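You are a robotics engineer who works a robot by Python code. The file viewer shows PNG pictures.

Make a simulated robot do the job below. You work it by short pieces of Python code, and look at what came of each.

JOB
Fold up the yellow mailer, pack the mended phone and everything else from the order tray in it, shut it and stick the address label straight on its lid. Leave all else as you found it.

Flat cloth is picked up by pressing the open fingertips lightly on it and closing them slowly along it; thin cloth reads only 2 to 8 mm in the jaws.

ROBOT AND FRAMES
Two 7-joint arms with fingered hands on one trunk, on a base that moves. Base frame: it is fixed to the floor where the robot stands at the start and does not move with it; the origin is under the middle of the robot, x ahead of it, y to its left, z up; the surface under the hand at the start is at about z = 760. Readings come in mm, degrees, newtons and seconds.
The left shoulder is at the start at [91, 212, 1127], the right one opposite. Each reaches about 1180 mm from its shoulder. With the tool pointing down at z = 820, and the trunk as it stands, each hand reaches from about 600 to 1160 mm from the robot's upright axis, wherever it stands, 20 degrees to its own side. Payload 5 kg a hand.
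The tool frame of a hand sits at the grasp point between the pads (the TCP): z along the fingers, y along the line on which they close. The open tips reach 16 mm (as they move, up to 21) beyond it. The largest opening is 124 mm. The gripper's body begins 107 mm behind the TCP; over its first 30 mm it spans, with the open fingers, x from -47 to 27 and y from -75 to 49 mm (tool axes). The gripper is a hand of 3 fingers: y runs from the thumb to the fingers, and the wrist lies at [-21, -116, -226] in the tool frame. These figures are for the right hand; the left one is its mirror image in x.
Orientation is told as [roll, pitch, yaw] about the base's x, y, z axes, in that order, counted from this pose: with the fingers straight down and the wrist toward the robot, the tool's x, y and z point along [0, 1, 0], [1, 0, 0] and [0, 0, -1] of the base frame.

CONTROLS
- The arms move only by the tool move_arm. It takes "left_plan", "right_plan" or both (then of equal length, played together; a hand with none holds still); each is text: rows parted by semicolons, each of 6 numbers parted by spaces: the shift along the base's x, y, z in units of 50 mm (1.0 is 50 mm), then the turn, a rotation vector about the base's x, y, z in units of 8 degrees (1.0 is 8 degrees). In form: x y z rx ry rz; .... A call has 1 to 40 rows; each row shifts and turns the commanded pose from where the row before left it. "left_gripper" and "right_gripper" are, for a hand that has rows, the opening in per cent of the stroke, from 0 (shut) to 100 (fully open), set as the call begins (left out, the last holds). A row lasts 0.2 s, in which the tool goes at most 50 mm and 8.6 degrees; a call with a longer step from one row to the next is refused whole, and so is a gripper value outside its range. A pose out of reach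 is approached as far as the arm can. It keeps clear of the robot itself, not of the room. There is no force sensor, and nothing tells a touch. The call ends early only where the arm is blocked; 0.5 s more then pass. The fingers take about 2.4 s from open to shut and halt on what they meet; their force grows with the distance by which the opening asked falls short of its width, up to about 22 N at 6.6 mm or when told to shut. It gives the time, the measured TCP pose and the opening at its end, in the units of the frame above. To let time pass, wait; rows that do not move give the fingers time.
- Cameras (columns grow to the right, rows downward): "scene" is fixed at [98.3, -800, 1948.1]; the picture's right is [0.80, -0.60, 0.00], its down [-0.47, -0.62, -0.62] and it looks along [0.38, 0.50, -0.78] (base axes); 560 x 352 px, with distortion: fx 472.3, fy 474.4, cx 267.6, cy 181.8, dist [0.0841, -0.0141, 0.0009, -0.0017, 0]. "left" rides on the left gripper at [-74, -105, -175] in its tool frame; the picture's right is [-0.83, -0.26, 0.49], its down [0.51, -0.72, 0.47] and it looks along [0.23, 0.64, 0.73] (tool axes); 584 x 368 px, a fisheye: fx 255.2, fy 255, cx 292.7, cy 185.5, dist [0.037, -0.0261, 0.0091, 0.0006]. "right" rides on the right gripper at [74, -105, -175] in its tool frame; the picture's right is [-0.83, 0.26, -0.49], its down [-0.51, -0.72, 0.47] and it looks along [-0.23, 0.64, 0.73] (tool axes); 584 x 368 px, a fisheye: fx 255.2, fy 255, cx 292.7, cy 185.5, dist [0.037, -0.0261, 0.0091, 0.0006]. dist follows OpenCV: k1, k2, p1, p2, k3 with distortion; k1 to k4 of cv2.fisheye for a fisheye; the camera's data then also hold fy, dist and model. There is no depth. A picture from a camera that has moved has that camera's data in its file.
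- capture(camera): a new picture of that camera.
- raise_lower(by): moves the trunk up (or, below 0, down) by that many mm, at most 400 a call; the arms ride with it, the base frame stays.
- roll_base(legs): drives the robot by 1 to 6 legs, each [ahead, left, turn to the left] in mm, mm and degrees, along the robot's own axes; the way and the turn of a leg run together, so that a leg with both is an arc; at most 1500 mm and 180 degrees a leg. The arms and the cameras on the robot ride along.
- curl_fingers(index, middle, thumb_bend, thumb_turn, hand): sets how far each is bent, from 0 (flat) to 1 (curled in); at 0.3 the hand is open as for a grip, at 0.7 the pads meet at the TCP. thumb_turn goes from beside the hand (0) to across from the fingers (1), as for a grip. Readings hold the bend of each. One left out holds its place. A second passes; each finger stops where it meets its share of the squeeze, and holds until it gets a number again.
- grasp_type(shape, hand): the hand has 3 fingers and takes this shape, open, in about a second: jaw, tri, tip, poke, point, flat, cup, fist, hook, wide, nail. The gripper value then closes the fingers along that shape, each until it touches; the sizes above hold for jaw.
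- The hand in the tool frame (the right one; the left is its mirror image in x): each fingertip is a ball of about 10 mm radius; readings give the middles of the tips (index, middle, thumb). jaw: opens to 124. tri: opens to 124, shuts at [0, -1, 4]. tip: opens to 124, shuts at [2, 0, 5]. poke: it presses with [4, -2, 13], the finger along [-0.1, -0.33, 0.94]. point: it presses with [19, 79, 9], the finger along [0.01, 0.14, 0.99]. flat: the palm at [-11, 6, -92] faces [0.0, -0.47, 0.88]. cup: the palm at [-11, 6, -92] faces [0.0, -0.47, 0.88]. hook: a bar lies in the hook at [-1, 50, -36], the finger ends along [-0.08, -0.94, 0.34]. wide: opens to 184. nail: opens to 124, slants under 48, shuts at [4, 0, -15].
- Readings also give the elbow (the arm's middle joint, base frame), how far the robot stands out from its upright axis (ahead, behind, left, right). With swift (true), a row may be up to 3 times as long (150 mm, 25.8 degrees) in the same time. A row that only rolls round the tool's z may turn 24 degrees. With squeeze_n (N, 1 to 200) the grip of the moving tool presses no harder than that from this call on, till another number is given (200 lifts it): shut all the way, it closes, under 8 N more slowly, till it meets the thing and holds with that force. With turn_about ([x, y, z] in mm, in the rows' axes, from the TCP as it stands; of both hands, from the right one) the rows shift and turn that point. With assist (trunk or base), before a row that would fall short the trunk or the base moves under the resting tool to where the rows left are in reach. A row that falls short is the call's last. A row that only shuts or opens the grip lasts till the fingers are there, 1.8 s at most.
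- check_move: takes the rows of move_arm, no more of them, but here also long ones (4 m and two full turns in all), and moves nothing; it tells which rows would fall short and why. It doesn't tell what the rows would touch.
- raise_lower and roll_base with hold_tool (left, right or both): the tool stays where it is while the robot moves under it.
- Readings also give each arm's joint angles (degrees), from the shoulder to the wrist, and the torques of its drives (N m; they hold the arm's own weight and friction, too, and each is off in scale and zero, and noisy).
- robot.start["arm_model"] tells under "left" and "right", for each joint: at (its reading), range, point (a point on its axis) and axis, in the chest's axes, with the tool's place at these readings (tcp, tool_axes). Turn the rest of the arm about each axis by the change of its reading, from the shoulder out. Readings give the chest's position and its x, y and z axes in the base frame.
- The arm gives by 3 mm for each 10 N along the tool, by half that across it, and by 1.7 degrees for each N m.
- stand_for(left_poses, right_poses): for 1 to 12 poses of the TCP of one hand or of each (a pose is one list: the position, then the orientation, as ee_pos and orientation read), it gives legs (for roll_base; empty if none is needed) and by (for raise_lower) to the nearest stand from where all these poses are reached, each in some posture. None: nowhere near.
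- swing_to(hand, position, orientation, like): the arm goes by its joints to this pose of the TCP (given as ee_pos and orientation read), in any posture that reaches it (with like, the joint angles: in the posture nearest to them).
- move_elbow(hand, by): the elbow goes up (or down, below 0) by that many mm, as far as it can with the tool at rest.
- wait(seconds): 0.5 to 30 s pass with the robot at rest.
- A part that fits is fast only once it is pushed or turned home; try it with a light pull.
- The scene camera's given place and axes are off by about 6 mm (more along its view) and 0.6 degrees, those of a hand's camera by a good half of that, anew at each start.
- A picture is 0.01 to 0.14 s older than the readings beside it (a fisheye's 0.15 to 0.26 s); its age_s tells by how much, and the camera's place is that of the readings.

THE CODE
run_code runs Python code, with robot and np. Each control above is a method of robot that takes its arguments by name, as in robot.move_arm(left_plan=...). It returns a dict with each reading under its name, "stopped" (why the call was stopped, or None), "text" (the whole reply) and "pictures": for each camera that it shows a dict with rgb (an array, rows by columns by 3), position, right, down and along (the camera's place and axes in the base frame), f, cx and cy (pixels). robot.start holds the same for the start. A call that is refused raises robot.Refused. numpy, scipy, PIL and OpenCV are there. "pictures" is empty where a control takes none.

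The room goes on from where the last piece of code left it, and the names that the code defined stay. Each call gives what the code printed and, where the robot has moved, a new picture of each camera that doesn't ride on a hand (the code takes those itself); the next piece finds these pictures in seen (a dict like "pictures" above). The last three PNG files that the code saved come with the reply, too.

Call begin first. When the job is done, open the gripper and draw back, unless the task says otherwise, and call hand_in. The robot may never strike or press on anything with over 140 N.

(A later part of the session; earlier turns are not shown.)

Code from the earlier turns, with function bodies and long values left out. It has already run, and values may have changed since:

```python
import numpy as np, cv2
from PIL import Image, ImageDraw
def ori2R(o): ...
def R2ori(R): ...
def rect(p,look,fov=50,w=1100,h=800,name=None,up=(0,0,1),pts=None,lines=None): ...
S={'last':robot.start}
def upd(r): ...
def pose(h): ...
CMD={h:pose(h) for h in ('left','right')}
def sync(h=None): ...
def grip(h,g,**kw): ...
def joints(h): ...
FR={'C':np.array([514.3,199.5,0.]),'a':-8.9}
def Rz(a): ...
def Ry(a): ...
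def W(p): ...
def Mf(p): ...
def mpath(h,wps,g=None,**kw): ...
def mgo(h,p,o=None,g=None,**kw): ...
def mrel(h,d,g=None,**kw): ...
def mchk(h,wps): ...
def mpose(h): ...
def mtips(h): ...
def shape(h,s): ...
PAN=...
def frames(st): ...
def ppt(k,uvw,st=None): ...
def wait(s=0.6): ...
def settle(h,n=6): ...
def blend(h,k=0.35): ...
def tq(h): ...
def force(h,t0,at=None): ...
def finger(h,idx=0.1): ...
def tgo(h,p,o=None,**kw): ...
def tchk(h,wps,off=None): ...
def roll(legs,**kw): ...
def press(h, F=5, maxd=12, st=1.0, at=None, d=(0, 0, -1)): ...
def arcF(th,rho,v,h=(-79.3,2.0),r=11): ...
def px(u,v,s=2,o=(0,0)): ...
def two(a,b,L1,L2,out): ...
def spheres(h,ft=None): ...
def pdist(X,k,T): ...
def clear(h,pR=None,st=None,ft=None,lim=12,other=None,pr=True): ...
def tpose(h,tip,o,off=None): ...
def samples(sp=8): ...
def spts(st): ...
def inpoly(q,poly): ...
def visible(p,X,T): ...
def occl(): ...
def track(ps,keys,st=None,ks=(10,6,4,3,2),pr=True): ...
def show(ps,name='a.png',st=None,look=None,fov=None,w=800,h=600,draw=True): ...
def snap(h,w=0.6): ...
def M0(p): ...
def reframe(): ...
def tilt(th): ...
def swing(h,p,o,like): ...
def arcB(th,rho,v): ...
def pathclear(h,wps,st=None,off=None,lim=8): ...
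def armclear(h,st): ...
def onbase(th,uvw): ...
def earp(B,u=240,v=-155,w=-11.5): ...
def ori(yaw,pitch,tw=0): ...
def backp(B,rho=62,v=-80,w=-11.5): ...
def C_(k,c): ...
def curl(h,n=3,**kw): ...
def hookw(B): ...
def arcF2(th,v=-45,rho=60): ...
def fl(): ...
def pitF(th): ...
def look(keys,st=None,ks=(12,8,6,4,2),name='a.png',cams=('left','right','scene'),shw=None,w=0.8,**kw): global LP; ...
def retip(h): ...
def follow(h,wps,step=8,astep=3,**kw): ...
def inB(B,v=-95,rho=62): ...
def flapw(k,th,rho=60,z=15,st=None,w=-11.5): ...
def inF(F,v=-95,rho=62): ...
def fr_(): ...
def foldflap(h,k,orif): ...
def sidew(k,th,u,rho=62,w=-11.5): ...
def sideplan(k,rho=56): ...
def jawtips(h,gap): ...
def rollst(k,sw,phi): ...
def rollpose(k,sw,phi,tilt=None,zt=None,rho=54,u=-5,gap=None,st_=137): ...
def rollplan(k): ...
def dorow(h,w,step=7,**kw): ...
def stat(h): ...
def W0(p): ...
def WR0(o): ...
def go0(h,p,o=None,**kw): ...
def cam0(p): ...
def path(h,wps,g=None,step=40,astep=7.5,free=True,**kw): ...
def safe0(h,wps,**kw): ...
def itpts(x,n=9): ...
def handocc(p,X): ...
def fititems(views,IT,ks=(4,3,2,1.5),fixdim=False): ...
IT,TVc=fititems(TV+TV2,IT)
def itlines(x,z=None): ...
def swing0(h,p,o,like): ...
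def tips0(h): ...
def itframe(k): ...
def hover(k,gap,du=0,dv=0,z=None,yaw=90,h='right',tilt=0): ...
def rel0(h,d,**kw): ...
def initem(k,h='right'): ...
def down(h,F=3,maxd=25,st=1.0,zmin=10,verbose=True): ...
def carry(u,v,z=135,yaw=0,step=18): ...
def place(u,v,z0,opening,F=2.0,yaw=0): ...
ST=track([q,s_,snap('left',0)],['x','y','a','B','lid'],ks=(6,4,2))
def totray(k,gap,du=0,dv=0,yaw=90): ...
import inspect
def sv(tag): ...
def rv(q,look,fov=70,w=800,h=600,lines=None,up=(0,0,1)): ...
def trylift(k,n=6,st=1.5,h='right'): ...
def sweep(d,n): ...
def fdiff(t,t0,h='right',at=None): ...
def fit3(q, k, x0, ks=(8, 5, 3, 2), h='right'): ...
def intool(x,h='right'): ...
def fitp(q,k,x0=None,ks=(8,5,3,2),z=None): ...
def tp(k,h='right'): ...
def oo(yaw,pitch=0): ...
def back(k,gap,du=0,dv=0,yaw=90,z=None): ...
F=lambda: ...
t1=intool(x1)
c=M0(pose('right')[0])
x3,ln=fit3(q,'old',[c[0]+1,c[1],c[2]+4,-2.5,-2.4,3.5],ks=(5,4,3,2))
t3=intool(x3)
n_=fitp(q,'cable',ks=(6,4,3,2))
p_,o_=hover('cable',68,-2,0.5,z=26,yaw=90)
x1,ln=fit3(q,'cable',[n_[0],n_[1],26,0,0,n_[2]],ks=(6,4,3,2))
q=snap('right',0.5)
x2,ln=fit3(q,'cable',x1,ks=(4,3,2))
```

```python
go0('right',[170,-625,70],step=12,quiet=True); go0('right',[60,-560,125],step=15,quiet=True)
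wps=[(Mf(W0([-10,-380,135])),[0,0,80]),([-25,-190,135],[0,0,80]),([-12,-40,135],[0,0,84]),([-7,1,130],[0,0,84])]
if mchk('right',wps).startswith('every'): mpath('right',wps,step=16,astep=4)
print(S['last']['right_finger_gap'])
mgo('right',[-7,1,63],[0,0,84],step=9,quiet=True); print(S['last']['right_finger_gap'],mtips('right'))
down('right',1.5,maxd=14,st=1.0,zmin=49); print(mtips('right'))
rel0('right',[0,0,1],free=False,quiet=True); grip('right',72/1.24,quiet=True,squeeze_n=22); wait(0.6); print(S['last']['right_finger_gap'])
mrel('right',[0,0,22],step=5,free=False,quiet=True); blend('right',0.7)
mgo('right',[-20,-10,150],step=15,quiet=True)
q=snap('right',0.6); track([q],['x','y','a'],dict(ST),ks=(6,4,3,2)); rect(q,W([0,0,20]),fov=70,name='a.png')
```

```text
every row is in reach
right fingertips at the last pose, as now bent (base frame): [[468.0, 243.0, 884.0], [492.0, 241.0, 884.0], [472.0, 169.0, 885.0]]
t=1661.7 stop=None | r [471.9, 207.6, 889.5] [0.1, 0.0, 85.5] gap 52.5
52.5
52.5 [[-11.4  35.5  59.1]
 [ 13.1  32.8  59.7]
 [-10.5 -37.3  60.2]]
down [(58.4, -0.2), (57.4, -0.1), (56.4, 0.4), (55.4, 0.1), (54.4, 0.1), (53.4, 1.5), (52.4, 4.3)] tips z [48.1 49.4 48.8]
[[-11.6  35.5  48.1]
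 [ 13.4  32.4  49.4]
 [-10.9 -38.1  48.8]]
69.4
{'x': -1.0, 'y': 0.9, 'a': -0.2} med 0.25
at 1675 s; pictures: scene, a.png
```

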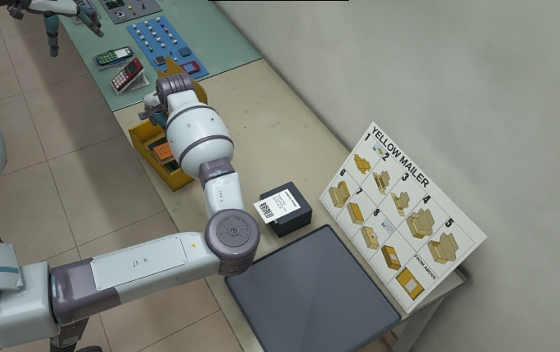

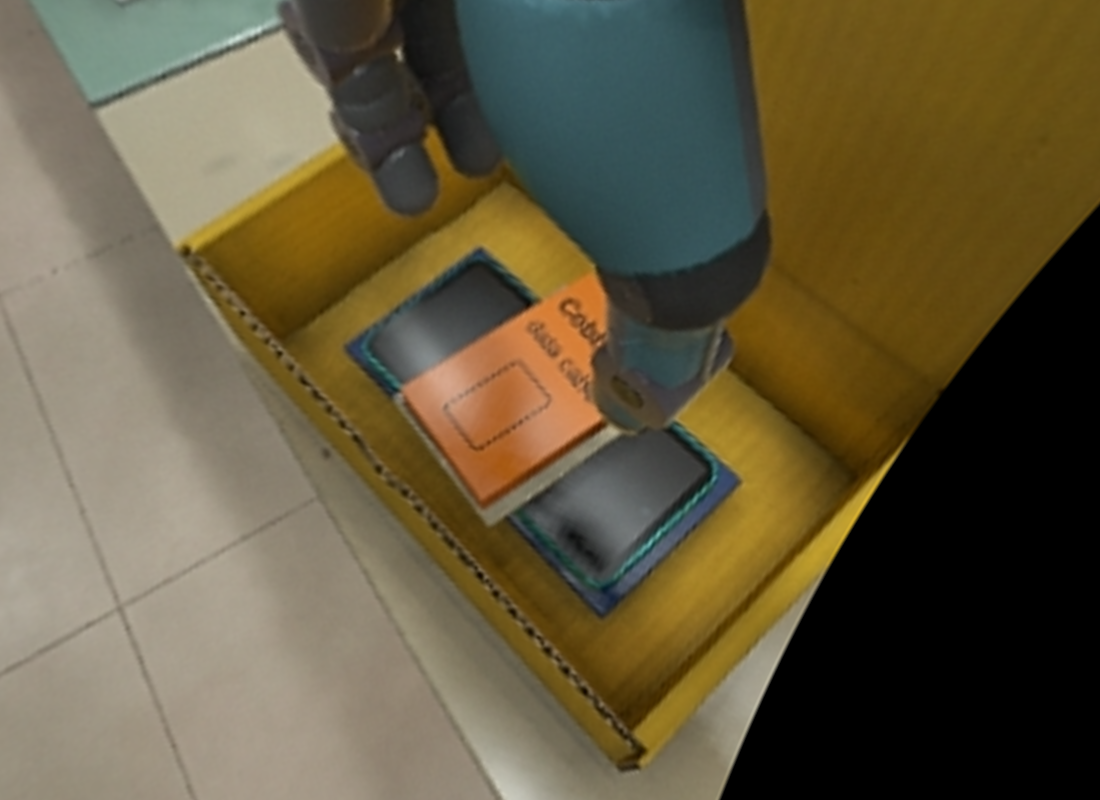

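```python
mpath('right',[([-60,-60,170],[0,0,70]),([-150,-170,190],[0,0,35])],step=25,g=100,quiet=True)
import os,re
print(os.listdir('.'))
src=''.join(open(f).read() for f in sorted(os.listdir('.')) if f.startswith('lib') and f.endswith('.py'))
i=src.find('def ppt'); print(src[max(0,i-3500):i+1500])
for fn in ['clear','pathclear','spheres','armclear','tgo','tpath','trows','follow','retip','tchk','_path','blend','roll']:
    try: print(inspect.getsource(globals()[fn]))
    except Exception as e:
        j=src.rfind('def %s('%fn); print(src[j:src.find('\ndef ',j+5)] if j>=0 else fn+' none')
```

```text
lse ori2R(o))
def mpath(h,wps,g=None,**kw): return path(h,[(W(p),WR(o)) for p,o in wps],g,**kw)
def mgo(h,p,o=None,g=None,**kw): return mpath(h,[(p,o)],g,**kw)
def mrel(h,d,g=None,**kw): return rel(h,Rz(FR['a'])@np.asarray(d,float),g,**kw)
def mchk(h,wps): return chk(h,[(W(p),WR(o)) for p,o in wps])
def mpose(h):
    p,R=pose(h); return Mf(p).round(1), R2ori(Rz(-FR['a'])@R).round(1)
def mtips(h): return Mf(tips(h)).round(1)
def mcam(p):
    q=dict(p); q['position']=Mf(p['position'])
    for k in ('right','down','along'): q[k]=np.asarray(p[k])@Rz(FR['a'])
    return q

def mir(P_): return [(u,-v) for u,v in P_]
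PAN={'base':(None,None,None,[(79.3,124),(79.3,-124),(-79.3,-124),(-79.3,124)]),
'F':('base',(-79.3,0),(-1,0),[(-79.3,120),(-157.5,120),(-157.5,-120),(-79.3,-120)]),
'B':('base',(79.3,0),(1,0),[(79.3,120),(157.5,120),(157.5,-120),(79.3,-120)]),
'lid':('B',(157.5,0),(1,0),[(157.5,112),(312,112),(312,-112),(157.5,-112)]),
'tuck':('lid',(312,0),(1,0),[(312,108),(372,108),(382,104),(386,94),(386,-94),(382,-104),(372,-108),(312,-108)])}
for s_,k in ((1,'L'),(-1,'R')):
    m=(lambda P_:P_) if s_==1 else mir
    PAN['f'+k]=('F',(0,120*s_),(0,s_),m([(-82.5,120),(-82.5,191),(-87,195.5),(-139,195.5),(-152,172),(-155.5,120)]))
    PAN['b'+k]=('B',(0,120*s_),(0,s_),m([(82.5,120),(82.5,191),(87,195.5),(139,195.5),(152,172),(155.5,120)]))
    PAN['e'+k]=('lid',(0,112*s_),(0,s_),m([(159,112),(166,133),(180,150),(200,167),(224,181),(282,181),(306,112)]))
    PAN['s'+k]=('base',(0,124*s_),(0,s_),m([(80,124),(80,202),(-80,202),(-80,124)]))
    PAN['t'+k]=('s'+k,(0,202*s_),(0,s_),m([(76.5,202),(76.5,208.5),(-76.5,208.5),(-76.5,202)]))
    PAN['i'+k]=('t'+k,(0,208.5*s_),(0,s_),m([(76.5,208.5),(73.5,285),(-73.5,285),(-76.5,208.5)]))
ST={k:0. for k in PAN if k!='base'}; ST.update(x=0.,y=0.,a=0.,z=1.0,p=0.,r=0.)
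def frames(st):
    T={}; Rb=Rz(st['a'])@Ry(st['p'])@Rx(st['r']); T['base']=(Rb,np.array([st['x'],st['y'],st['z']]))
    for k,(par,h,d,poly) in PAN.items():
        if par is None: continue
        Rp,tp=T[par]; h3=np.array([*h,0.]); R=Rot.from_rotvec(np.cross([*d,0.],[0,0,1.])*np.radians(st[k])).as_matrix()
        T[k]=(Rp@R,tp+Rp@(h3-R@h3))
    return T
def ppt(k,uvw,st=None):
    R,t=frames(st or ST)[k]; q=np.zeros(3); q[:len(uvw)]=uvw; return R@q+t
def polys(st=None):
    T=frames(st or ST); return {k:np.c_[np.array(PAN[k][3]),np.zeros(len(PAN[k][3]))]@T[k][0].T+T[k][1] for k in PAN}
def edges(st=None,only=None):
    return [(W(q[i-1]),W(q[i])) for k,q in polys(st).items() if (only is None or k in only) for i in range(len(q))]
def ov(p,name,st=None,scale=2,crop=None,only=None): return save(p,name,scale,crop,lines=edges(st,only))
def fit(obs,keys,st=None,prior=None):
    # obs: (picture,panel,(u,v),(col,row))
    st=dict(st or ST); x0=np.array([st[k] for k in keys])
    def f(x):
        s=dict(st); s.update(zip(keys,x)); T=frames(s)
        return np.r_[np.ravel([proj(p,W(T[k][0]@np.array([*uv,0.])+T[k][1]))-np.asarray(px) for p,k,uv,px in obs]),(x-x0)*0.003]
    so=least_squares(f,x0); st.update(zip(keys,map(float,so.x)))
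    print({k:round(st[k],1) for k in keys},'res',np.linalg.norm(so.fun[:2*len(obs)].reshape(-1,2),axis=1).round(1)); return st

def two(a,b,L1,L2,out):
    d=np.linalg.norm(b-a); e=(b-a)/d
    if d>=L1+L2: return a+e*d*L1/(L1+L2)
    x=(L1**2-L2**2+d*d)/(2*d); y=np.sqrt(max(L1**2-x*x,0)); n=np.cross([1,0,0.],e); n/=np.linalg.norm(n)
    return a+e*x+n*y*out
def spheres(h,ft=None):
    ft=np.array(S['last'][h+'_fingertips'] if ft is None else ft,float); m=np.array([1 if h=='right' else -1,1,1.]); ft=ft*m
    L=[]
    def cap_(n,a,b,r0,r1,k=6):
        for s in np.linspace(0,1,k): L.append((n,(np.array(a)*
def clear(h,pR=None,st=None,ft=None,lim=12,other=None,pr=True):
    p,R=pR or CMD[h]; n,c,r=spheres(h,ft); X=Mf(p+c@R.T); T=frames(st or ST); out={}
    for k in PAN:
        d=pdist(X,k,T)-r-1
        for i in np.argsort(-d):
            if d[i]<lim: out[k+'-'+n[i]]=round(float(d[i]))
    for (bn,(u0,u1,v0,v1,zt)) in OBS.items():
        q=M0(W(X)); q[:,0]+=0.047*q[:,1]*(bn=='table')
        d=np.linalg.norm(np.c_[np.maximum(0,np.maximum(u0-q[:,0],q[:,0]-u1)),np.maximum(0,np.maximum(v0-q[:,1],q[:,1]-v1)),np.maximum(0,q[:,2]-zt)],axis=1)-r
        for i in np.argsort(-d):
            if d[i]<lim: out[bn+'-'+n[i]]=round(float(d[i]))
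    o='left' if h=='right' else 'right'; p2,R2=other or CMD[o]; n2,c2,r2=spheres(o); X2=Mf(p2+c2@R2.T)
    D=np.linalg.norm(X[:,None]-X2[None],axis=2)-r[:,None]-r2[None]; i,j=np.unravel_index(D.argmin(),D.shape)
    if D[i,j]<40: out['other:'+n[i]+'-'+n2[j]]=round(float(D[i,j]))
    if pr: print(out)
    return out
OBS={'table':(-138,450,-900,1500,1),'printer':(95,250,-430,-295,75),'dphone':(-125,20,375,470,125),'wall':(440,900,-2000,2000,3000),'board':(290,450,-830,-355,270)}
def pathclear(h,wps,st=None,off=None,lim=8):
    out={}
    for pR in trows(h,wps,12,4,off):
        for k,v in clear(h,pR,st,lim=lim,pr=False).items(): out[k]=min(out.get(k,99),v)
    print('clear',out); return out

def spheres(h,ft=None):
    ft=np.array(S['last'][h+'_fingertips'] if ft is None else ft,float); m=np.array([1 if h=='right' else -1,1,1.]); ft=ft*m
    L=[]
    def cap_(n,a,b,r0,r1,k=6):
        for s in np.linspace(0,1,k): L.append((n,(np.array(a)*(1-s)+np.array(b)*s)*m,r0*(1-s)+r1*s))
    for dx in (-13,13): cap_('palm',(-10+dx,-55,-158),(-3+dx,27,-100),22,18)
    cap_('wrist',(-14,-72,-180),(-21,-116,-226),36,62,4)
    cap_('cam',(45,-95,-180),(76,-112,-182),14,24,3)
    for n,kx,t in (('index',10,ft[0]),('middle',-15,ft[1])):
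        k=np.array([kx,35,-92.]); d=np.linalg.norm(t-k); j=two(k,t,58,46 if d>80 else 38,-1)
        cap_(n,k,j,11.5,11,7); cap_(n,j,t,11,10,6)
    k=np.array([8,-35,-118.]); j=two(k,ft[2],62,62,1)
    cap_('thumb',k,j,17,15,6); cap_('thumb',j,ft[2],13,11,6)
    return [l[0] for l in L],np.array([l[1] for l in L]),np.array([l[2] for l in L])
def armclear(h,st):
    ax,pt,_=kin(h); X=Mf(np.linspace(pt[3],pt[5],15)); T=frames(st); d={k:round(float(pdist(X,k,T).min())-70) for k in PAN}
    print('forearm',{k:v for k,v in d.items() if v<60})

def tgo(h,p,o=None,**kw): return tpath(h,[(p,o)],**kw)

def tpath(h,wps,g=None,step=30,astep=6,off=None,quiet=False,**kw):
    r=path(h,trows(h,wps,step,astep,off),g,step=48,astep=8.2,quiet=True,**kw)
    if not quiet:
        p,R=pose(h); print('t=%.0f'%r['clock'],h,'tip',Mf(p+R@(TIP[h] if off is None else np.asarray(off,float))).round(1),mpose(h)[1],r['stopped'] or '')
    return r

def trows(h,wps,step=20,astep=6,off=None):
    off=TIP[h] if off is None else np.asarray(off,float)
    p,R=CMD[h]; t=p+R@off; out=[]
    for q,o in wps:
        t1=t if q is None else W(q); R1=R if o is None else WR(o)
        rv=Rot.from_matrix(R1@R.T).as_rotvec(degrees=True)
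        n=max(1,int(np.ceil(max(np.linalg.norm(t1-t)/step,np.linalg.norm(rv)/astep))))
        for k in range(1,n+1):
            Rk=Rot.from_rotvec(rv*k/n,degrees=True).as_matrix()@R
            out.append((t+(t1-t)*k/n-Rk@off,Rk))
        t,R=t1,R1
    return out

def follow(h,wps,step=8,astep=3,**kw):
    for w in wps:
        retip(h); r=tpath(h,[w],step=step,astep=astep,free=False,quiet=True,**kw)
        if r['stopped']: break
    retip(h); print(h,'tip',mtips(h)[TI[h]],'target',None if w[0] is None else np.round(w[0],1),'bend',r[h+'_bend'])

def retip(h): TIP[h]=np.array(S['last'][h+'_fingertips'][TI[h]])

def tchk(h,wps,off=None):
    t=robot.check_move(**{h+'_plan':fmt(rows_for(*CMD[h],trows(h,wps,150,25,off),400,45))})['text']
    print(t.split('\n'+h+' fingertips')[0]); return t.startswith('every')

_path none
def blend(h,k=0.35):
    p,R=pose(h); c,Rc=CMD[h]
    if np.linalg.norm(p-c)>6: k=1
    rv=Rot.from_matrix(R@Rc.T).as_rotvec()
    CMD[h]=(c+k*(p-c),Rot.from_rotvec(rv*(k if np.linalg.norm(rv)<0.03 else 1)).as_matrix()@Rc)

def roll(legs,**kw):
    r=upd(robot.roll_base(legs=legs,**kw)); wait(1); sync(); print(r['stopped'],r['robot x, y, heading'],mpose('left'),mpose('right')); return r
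at 1677 s; pictures: scene
```

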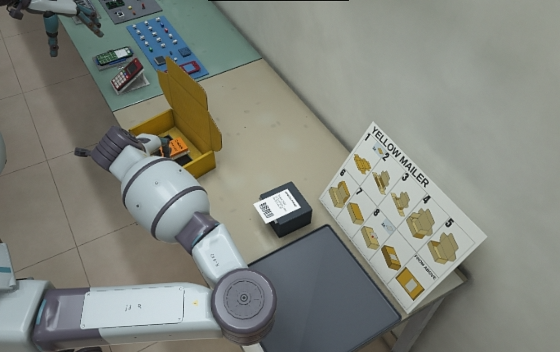

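```python
def rollto(u,v,hd=0,**kw):
    x,y,a=S['last']['robot x, y, heading']; t=W([u,v,0])[:2]; d=Rz(-a)[:2,:2]@(t-[x,y]); da=FR['a']+hd-a
    print('leg',d.round(0),round(da,1)); roll([[float(d[0]),float(d[1]),0],[0,0,float(da)]] if abs(da)>1 else [[float(d[0]),float(d[1]),0]],**kw)
    x,y,a=S['last']['robot x, y, heading']; print('robot in box frame',Mf([x,y,0])[:2].round(0),round(a-FR['a'],1))
mgo('right',[-170,-260,230],[0,0,10],step=25,quiet=True)
rollto(-760,0)
for h,s in (('left',1),('right',-1)):
    wps=[([-190,s*230,240],[0,-15,-s*25])]
    if mchk(h,wps).startswith('every'): mpath(h,wps,step=30,quiet=True)
print(joints('left') if 'joints' in globals() else '',joints('right'))
r_=look(['x','y','a','lid','eL','eR','tuck'],ks=(6,4,3,2))
```

```text
err right [ 3.2  6.2 -1.5]
leg [-138.  154.] 10.6
None [-277.6, 184.0, 1.7] (array([-292.7,  577.6,  310.5]), array([ 0. , -5. ,  9.4])) (array([-267.7,   13.2,  228.4]), array([-0. ,  0.5, 22.3]))
robot in box frame [-758.   -0.] -0.1
every row is in reach
left fingertips at the last pose, as now bent (base frame): [[344.0, 394.0, 1014.0], [355.0, 417.0, 1013.0], [220.0, 458.0, 978.0]]
right hand would fall short: row 1 (row 1: joint 4 at its end (1 is at the shoulder); short by 245.0 mm and 15.0 degrees; another posture of the arm reaches the last pose; with assist the robot looks for a place from which the rows are in reach)
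right fingertips at the last pose, as now bent (base frame): [[355.0, 12.0, 1013.0], [368.0, -10.0, 1012.0], [236.0, -59.0, 978.0]]
left [102.1, 82.8, -56.0, 143.5, 65.3, -57.8, 42.4] elbow [-121.3, 869.6, 1111.7]
right [128.4, 37.8, -78.5, 143.7, 67.1, -91.3, 82.3] elbow [223.5, -279.7, 1161.9]
None None
{'x': -0.8, 'y': -0.2, 'a': -0.1, 'lid': -1.1, 'eL': 0.4, 'eR': 4.9, 'tuck': 2.4} med 0.26
at 1686 s; pictures: scene
```

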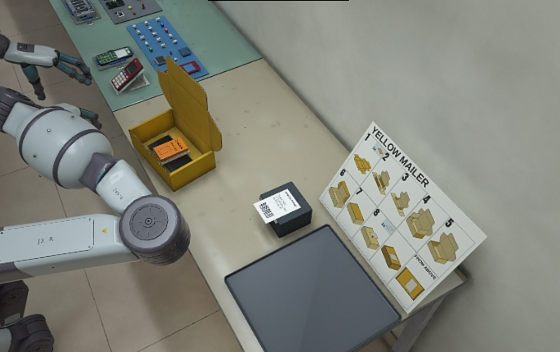

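```python
roll([[-190,0,0]],hold_tool='both')
joints('left');joints('right')
def tuckpose(b,lid,lag,d=60,v=-10):
    st=dict(ST,tuck=b,lid=lid); beta=st['B']-90+lid+b; R=Ry(-(beta-lag))@ori2R([0,0,0]); P=ppt('tuck',(312+d,v,0),st); return P-R@[0,0,4.5],R
TP=[(2,-1,-8),(12,-5,-12),(30,-10,-8),(50,-14,0),(70,-16,5),(90,-17,10),(110,-17,13)]
p0,R0=tuckpose(*TP[0]); print(p0,R2ori(R0))
wps=[([-60,-30,370],[0,-15,0]),(p0-R0@[0,0,55],R0)]+[tuckpose(*t) for t in TP]
print([w[0] if isinstance(w[0],list) else w[0].round(0).tolist() for w in wps])
mchk('right',wps)
```

```text
None [-477.5, 176.4, 2.2] (array([-195.4,  230.3,  239.7]), array([  0.1, -14.9, -25.2])) (array([-273.7,   15.3,  228.4]), array([ 0. ,  0.5, 22.4]))
left [102.8, 63.8, -57.0, 117.5, 64.6, -59.6, 28.7] elbow [-177.8, 812.3, 1065.4]
right [125.2, 37.4, -80.4, 119.3, 64.4, -80.0, 60.5] elbow [30.6, -283.2, 1146.4]
[ 87.64274692 -10.         297.99627945] [0. 0. 0.]
[[-60, -30, 370], [80.0, -10.0, 353.0], [87.0, -10.0, 298.0], [91.0, -10.0, 296.0], [90.0, -10.0, 291.0], [85.0, -10.0, 281.0], [76.0, -10.0, 266.0], [69.0, -10.0, 246.0], [66.0, -10.0, 224.0]]
every row is in reach
right fingertips at the last pose, as now bent (base frame): [[554.0, 208.0, 1054.0], [556.0, 183.0, 1055.0], [542.0, 199.0, 911.0]]
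at 1692 s; pictures: scene
```

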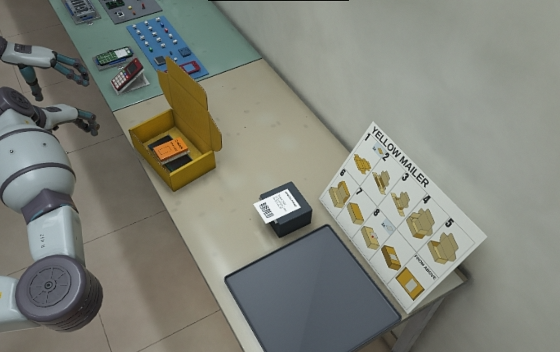

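```python
print([l for l in src.split('\n') if re.match(r'^(R0|p0|TP|F|Z0)\s*=',l) or 'def ori2R' in l or 'def R2ori' in l])
R0=np.array([[0,1,0],[1,0,0],[0,0,-1.]])
print(mpose('right'),mpose('left'))
ST.update(x=-0.6,lid=-1.1,eL=0.4,eR=4.9,tuck=2.0); reframe()
pa,Ra=tuckpose(*TP[0]); print(pa,R2ori(Ra))
wps=[([-60,-30,370],[0,-15,0]),(pa-Ra@[0,0,55],Ra)]+[tuckpose(*t) for t in TP]
if mchk('right',wps).startswith('every'):
    mpath('right',[([-200,0,330],[0,-10,10])]+wps[:2],g=32/1.24,step=28,quiet=True)
    r_=look(['x','y','a','lid','eL','eR','tuck'],ks=(6,4,3,2))
    q=snap('right',0.5); show([q,snap('left',0)],'a.png',ST,look=[80,0,260],fov=110); print(mtips('right'))
```

```text
['R0=np.array([[0,1,0],[1,0,0],[0,0,-1.]]).T', "def ori2R(o): return Rot.from_euler('xyz',o,degrees=True).as_matrix()@R0", "def R2ori(R): return Rot.from_matrix(R@R0.T).as_euler('xyz',degrees=True)", 'Z0=760.']
(array([-273.7,   15.3,  228.4]), array([ 0. ,  0.5, 22.4])) (array([-195.4,  230.3,  239.7]), array([  0.1, -14.9, -25.2]))
frame [-34.6   5.7] 11.3
[ 87.64274692 -10.         297.99627945] [ 0.         -7.57325405  0.        ]
every row is in reach
right fingertips at the last pose, as now bent (base frame): [[563.0, 208.0, 1053.0], [564.0, 184.0, 1054.0], [532.0, 199.0, 913.0]]
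{'x': -0.6, 'y': 0.4, 'a': 0.2, 'lid': -0.9, 'eL': -2.4, 'eR': 5.1, 'tuck': -1.1} med 0.32
[[106.1  -2.5 349.4]
 [105.9 -27.9 350.2]
 [ 53.6 -11.2 344.8]]
at 1697 s; pictures: scene, a.png
```

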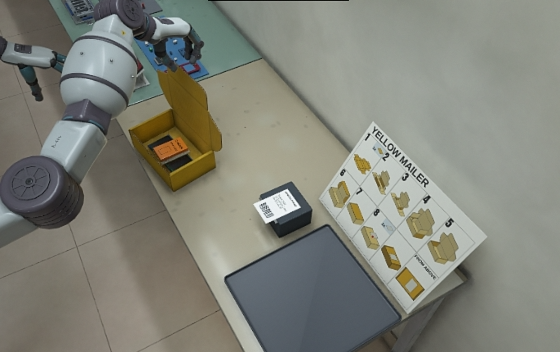

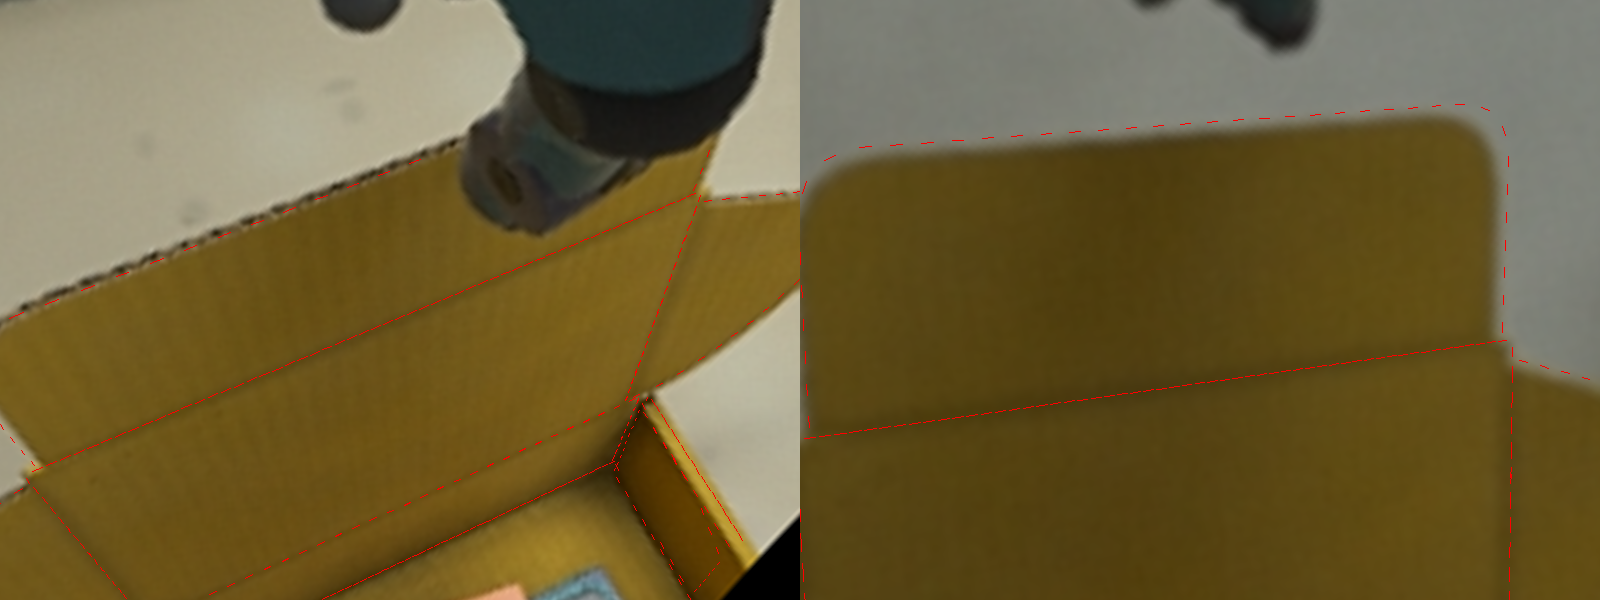

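```python
PAN['tuck']=('lid',(312,0),(1,0),[(312,107),(368,106),(378,102),(382.5,92),(382.5,-92),(378,-102),(368,-106),(312,-107)])
def tk(b,lid,lag,d=56): return tuckpose(b,lid,lag,d=d)
mpath('right',[tk(0,-1,-8)],step=10,quiet=True); print(mtips('right'))
grip('right',0,quiet=True,squeeze_n=9); wait(1.2); print(S['last']['right_finger_gap'],S['last']['right_fingertips'],mtips('right'))
mpath('right',[tk(12,-5,-12),tk(30,-10,-8),tk(50,-14,0)],step=3,astep=2,free=False,quiet=True); print(S['last']['right_finger_gap'],S['last']['right_fingertips'],mtips('right'))
ST.update(tuck=50,lid=-14)
r_=look(['x','y','a','lid','tuck'],ks=(10,6,4,3,2))
show([snap('right',0),snap('left',0)],'a.png',ST,look=[80,0,220],fov=130)
```

```text
[[115.9  -2.8 289.3]
 [115.8 -28.2 289.9]
 [ 63.2 -11.5 286.4]]
0.0 [[7.5, 7.1, 4.5], [-15.1, 6.7, 5.0], [0.5, -11.5, 2.4]] [[ 97.4  -4.1 288.7]
 [ 97.1 -26.7 288.2]
 [ 78.7 -11.1 289. ]]
  err right [-4.2 -0.5 11. ]
0.0 [[7.4, 8.5, 5.7], [-15.7, 8.0, 6.2], [-0.2, -9.6, 3.0]] [[ 94.   -2.9 289.1]
 [ 94.1 -26.  288.3]
 [ 77.7 -10.6 281. ]]
{'x': 3.6, 'y': 0.2, 'a': 0.1, 'lid': -2.3, 'tuck': 13.7} med 0.28
at 1707 s; pictures: scene, a.png
```

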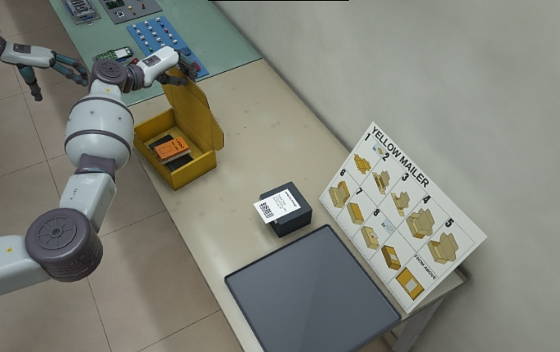

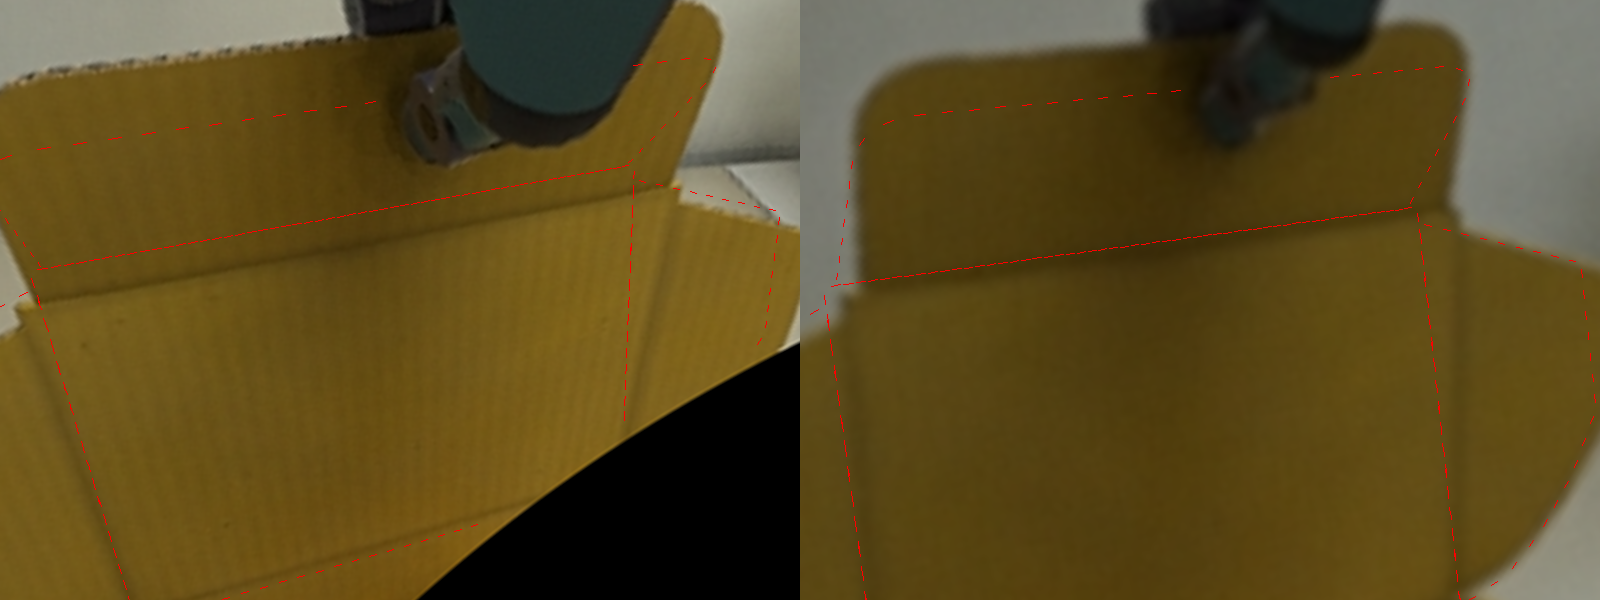

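```python
ST.update(x=3.6,lid=-2.3,tuck=13.7)
t_load=tq('right').copy(); print(mpose('right'),Mf(CMD['right'][0]),R2ori(Rz(-FR['a'])@CMD['right'][1]))
for i in range(5):
    mrel('right',[0,0,2.5],free=False,quiet=True); print(mpose('right'),Mf(CMD['right'][0]).round(1),force('right',t_load),S['last']['right_fingertips'])
r_=look(['x','y','a','lid','tuck'],ks=(8,6,4,3,2))
ql=snap('left',0); qr=snap('right',0)
Image.fromarray(np.hstack([rv(qr,W([85,-10,280]),fov=60),rv(ql,W([85,-10,280]),fov=35)])).save('a.png')
```

```text
(array([ 84. , -10.4, 288.8]), array([  0.4, -34.7,   0.1])) [ 88.01374086 -10.         277.92510931] [-9.57114375e-16 -3.45732540e+01  3.68250746e-16]
  err right [-3.8 -0.5  8.3]
(array([ 84.2, -10.4, 288.7]), array([  0.4, -34.7,   0.1])) [ 88.  -10.  280.4] [ 0.1  0.1 -1.9] [[7.4, 8.5, 5.7], [-15.1, 9.3, 6.1], [-0.2, -9.6, 3.0]]
  err right [-3.9 -0.6  6. ]
(array([ 84.1, -10.5, 288.9]), array([  0.5, -34.6,   0. ])) [ 88.  -10.  282.9] [ 0.4  0.2 -5.2] [[7.4, 8.5, 5.7], [-15.5, 8.2, 5.8], [-0.2, -9.6, 3.0]]
(array([ 86.7,  -9.7, 290.4]), array([  0.1, -34.8,   0.2])) [ 88.  -10.  285.4] [-0.8 -1.  -8.3] [[7.4, 8.5, 5.7], [-15.5, 8.2, 5.8], [0.2, -10.4, 2.3]]
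(array([ 87. ,  -9.8, 290.8]), array([  0.1, -34.7,   0.2])) [ 88.  -10.  287.9] [  0.1  -0.2 -10.4] [[8.0, 8.5, 4.7], [-15.5, 8.2, 5.8], [0.2, -10.4, 2.3]]
(array([ 86.6,  -9.6, 292.6]), array([  0. , -34.6,   0.3])) [ 88.  -10.  290.4] [ -0.3  -0.7 -12.9] [[8.0, 8.5, 4.7], [-15.5, 8.2, 5.8], [-0.2, -12.2, 3.4]]
{'x': 3.5, 'y': 0.9, 'a': 0.2, 'lid': -1.8, 'tuck': 11.3} med 0.28
at 1710 s; pictures: scene, a.png
```

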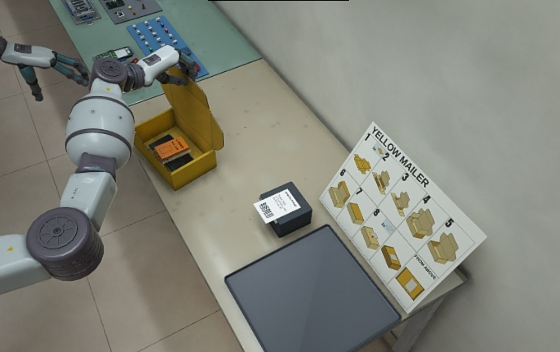

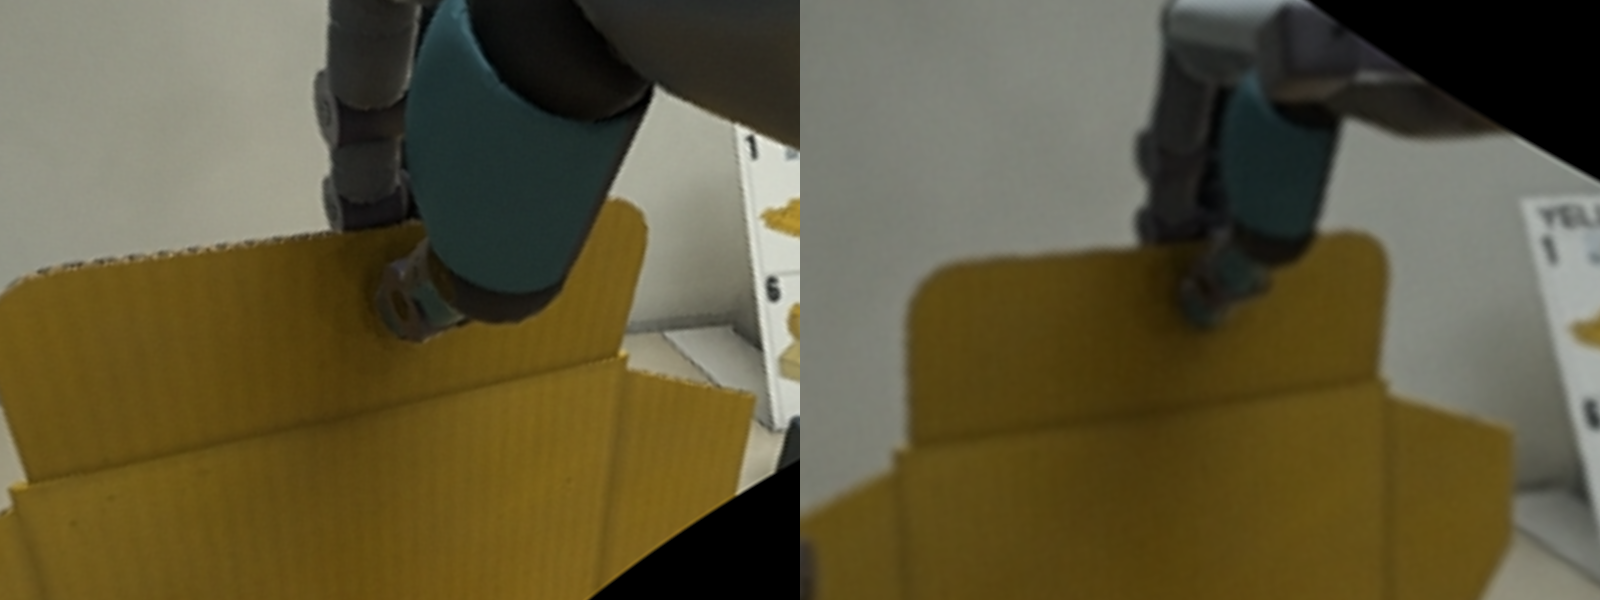

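```python
ST.update(x=3.5,y=0.6,a=0.2,lid=-1.8,tuck=11.3); reframe()
def inpanel(k,X,st=None):
    R,t=frames(st or ST)[k]; return ((np.asarray(X)-t)@R).round(1)
sync('right'); t_free=tq('right').copy()
grip('right',0,quiet=True,squeeze_n=22); wait(1.0)
r_=look(['lid','tuck'],ks=(6,4,3,2)); st1=r_[0] if isinstance(r_,tuple) else r_
print(type(r_),ST['tuck'],ST['lid'],inpanel('tuck',mtips('right')),S['last']['right_fingertips'])
```

```text
frame [-31.3   6.9] 11.5
{'lid': -2.8, 'tuck': 13.5} med 0.29
<class 'dict'> 11.3 -1.8 [[368.2  -1.5 -10.9]
 [367.6 -26.2 -10.5]
 [361.3  -9.9   6.3]] [[8.1, 7.5, 5.1], [-16.6, 6.8, 5.3], [-0.2, -10.9, 3.5]]
at 1713 s; pictures: scene
```

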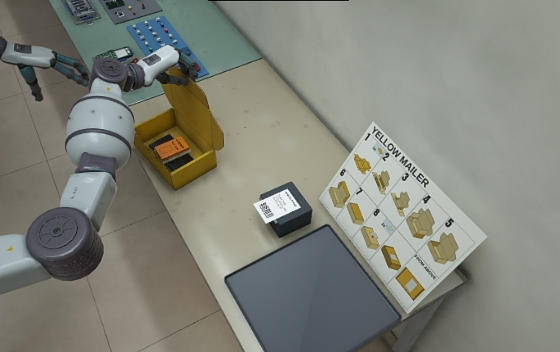

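```python
def tk(b,lid,pitch,d=53,v=-10):
    st=dict(ST,tuck=b,lid=lid); R=Ry(-pitch)@ori2R([0,0,0]); P=ppt('tuck',(312+d,v,-1.5),st); return P-R@[0,-1.5,4.5],R
def stepto(h,wp,**kw):
    mpath(h,[wp],step=3,astep=2.5,free=False,quiet=True,**kw); e=Mf(pose(h)[0])-Mf(CMD[h][0]); return e.round(1)
for b,l_,p_ in [(20,-4,45),(28,-6,53),(38,-8,60),(48,-9,66),(60,-10,70)]:
    e=stepto('right',tk(b,l_,p_)); 
    st1=track([snap('right',0.5),snap('left',0)],['x','lid','tuck'],dict(ST,tuck=(b+r_['tuck'])/2,lid=(l_+r_['lid'])/2),ks=(12,8,6,4,2)); r_=st1
    print(b,l_,'err',e,S['last']['right_finger_gap'])
    if np.linalg.norm(e)>11: break
show([snap('right',0),snap('left',0)],'a.png',r_,look=[80,0,220],fov=130)
```

```text
{'x': 1.9, 'lid': -5.0, 'tuck': 25.5} med 0.27
20 -4 err [ 0.4 -1.   0.1] 0.0
{'x': 2.2, 'lid': -5.8, 'tuck': 35.3} med 0.26
28 -6 err [-1.4 -1.8 -0.7] 0.0
{'x': 4.4, 'lid': -8.5, 'tuck': 43.4} med 0.34
38 -8 err [-1.3 -1.5 -0.7] 0.0
{'x': 7.8, 'lid': -7.9, 'tuck': 52.9} med 0.4
48 -9 err [ 0.3 -1.4 -0.7] 0.0
{'x': 6.7, 'lid': -8.0, 'tuck': 61.1} med 0.38
60 -10 err [-0.3 -1.6  0.1] 0.0
at 1721 s; pictures: scene, a.png
```

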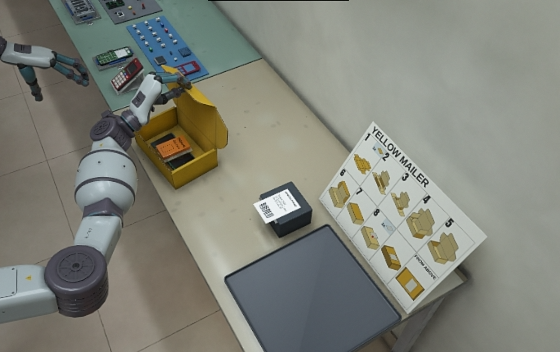

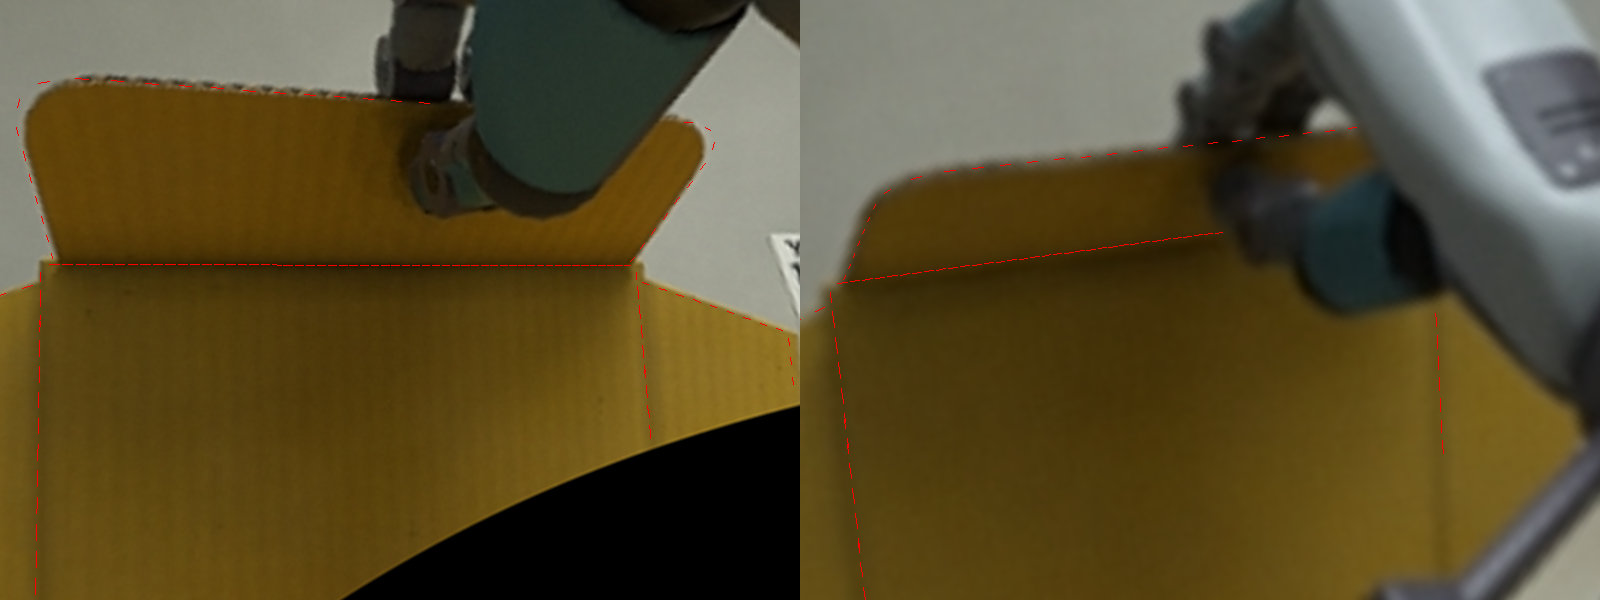

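```python
ST.update(x=6.5,lid=-8,tuck=61); reframe(); print(inpanel('tuck',mtips('right')))
seq=[(72,-7,75),(85,-7,80),(98,-7,86),(110,-7,92)]
if mchk('right',[tk(*s_) for s_ in seq]).startswith('every'):
    for b,l_,p_ in seq:
        e=stepto('right',tk(b,l_,p_))
        r_=track([snap('right',0.5),snap('left',0)],['x','lid','tuck'],dict(ST,tuck=b,lid=l_),ks=(8,6,4,2))
        print(b,l_,'err',e,S['last']['right_finger_gap'])
        if np.linalg.norm(e)>9: break
    show([snap('right',0),snap('left',0)],'a.png',r_,look=[60,0,190],fov=130)
```

```text
frame [-24.9   8.2] 11.5
[[367.5  -3.  -10.5]
 [367.6 -28.6 -11. ]
 [363.4 -11.    6.8]]
every row is in reach
right fingertips at the last pose, as now bent (base frame): [[542.0, 209.0, 989.0], [543.0, 183.0, 989.0], [541.0, 200.0, 971.0]]
{'x': 0.7, 'lid': -5.9, 'tuck': 72.8} med 0.32
72 -7 err [ 0.3 -1.3 -0.4] 0.0
{'x': 0.8, 'lid': -7.0, 'tuck': 86.1} med 0.32
85 -7 err [ 1.  -1.4 -0.6] 0.0
{'x': 0.9, 'lid': -6.1, 'tuck': 97.7} med 0.31
98 -7 err [ 0.7 -0.1  0.5] 0.0
{'x': 2.3, 'lid': -6.6, 'tuck': 110.0} med 0.31
110 -7 err [ 1.1 -0.6  0.3] 0.0
at 1729 s; pictures: scene, a.png
```

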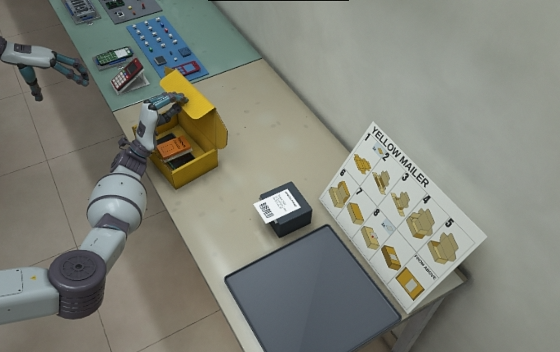

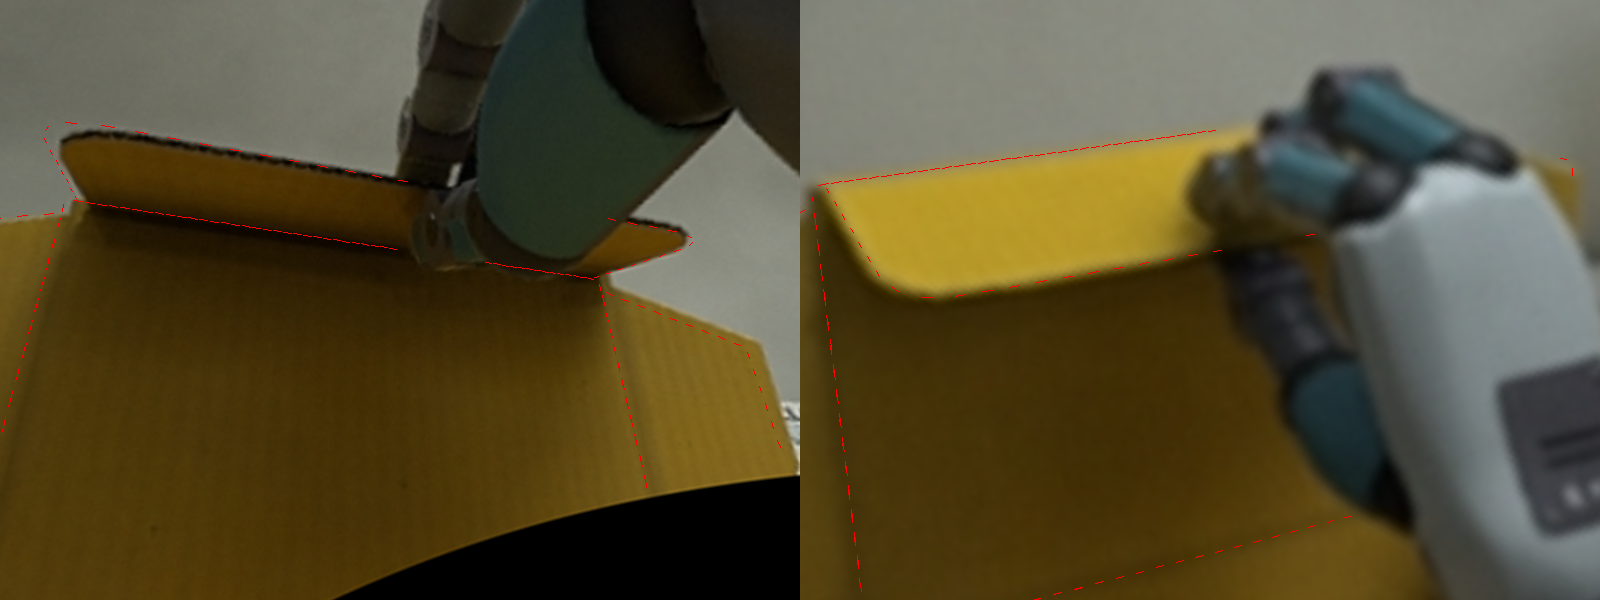

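```python
ST.update(x=1.5); reframe()
mpath('right',[tk(98,-6,86),tk(85,-5,78),tk(76,-4,70)],step=4,astep=3,free=False,quiet=True)
grip('right',34/1.24,quiet=True); wait(0.6)
p_,R_=mpose('right'); Rm=ori2R(R_); mgo('right',p_-Rm@[0,0,70],Rm,step=10,quiet=True)
ST.update(tuck=76,lid=-3)
mpath('right',[([-120,-120,290],[0,-35,15]),([-150,-230,250],[0,-15,25])],step=25,quiet=True)
r_=look(['x','y','a','lid','tuck','eL','eR'],ks=(10,6,4,3,2))
show([snap('right',0),snap('left',0)],'a.png',r_,look=[50,0,140],fov=170)
```

```text
frame [-23.4   8.5] 11.5
{'x': 1.5, 'y': 1.3, 'a': -1.2, 'lid': -5.5, 'tuck': 75.0, 'eL': -1.9, 'eR': 3.7} med 0.28
at 1739 s; pictures: scene, a.png
```

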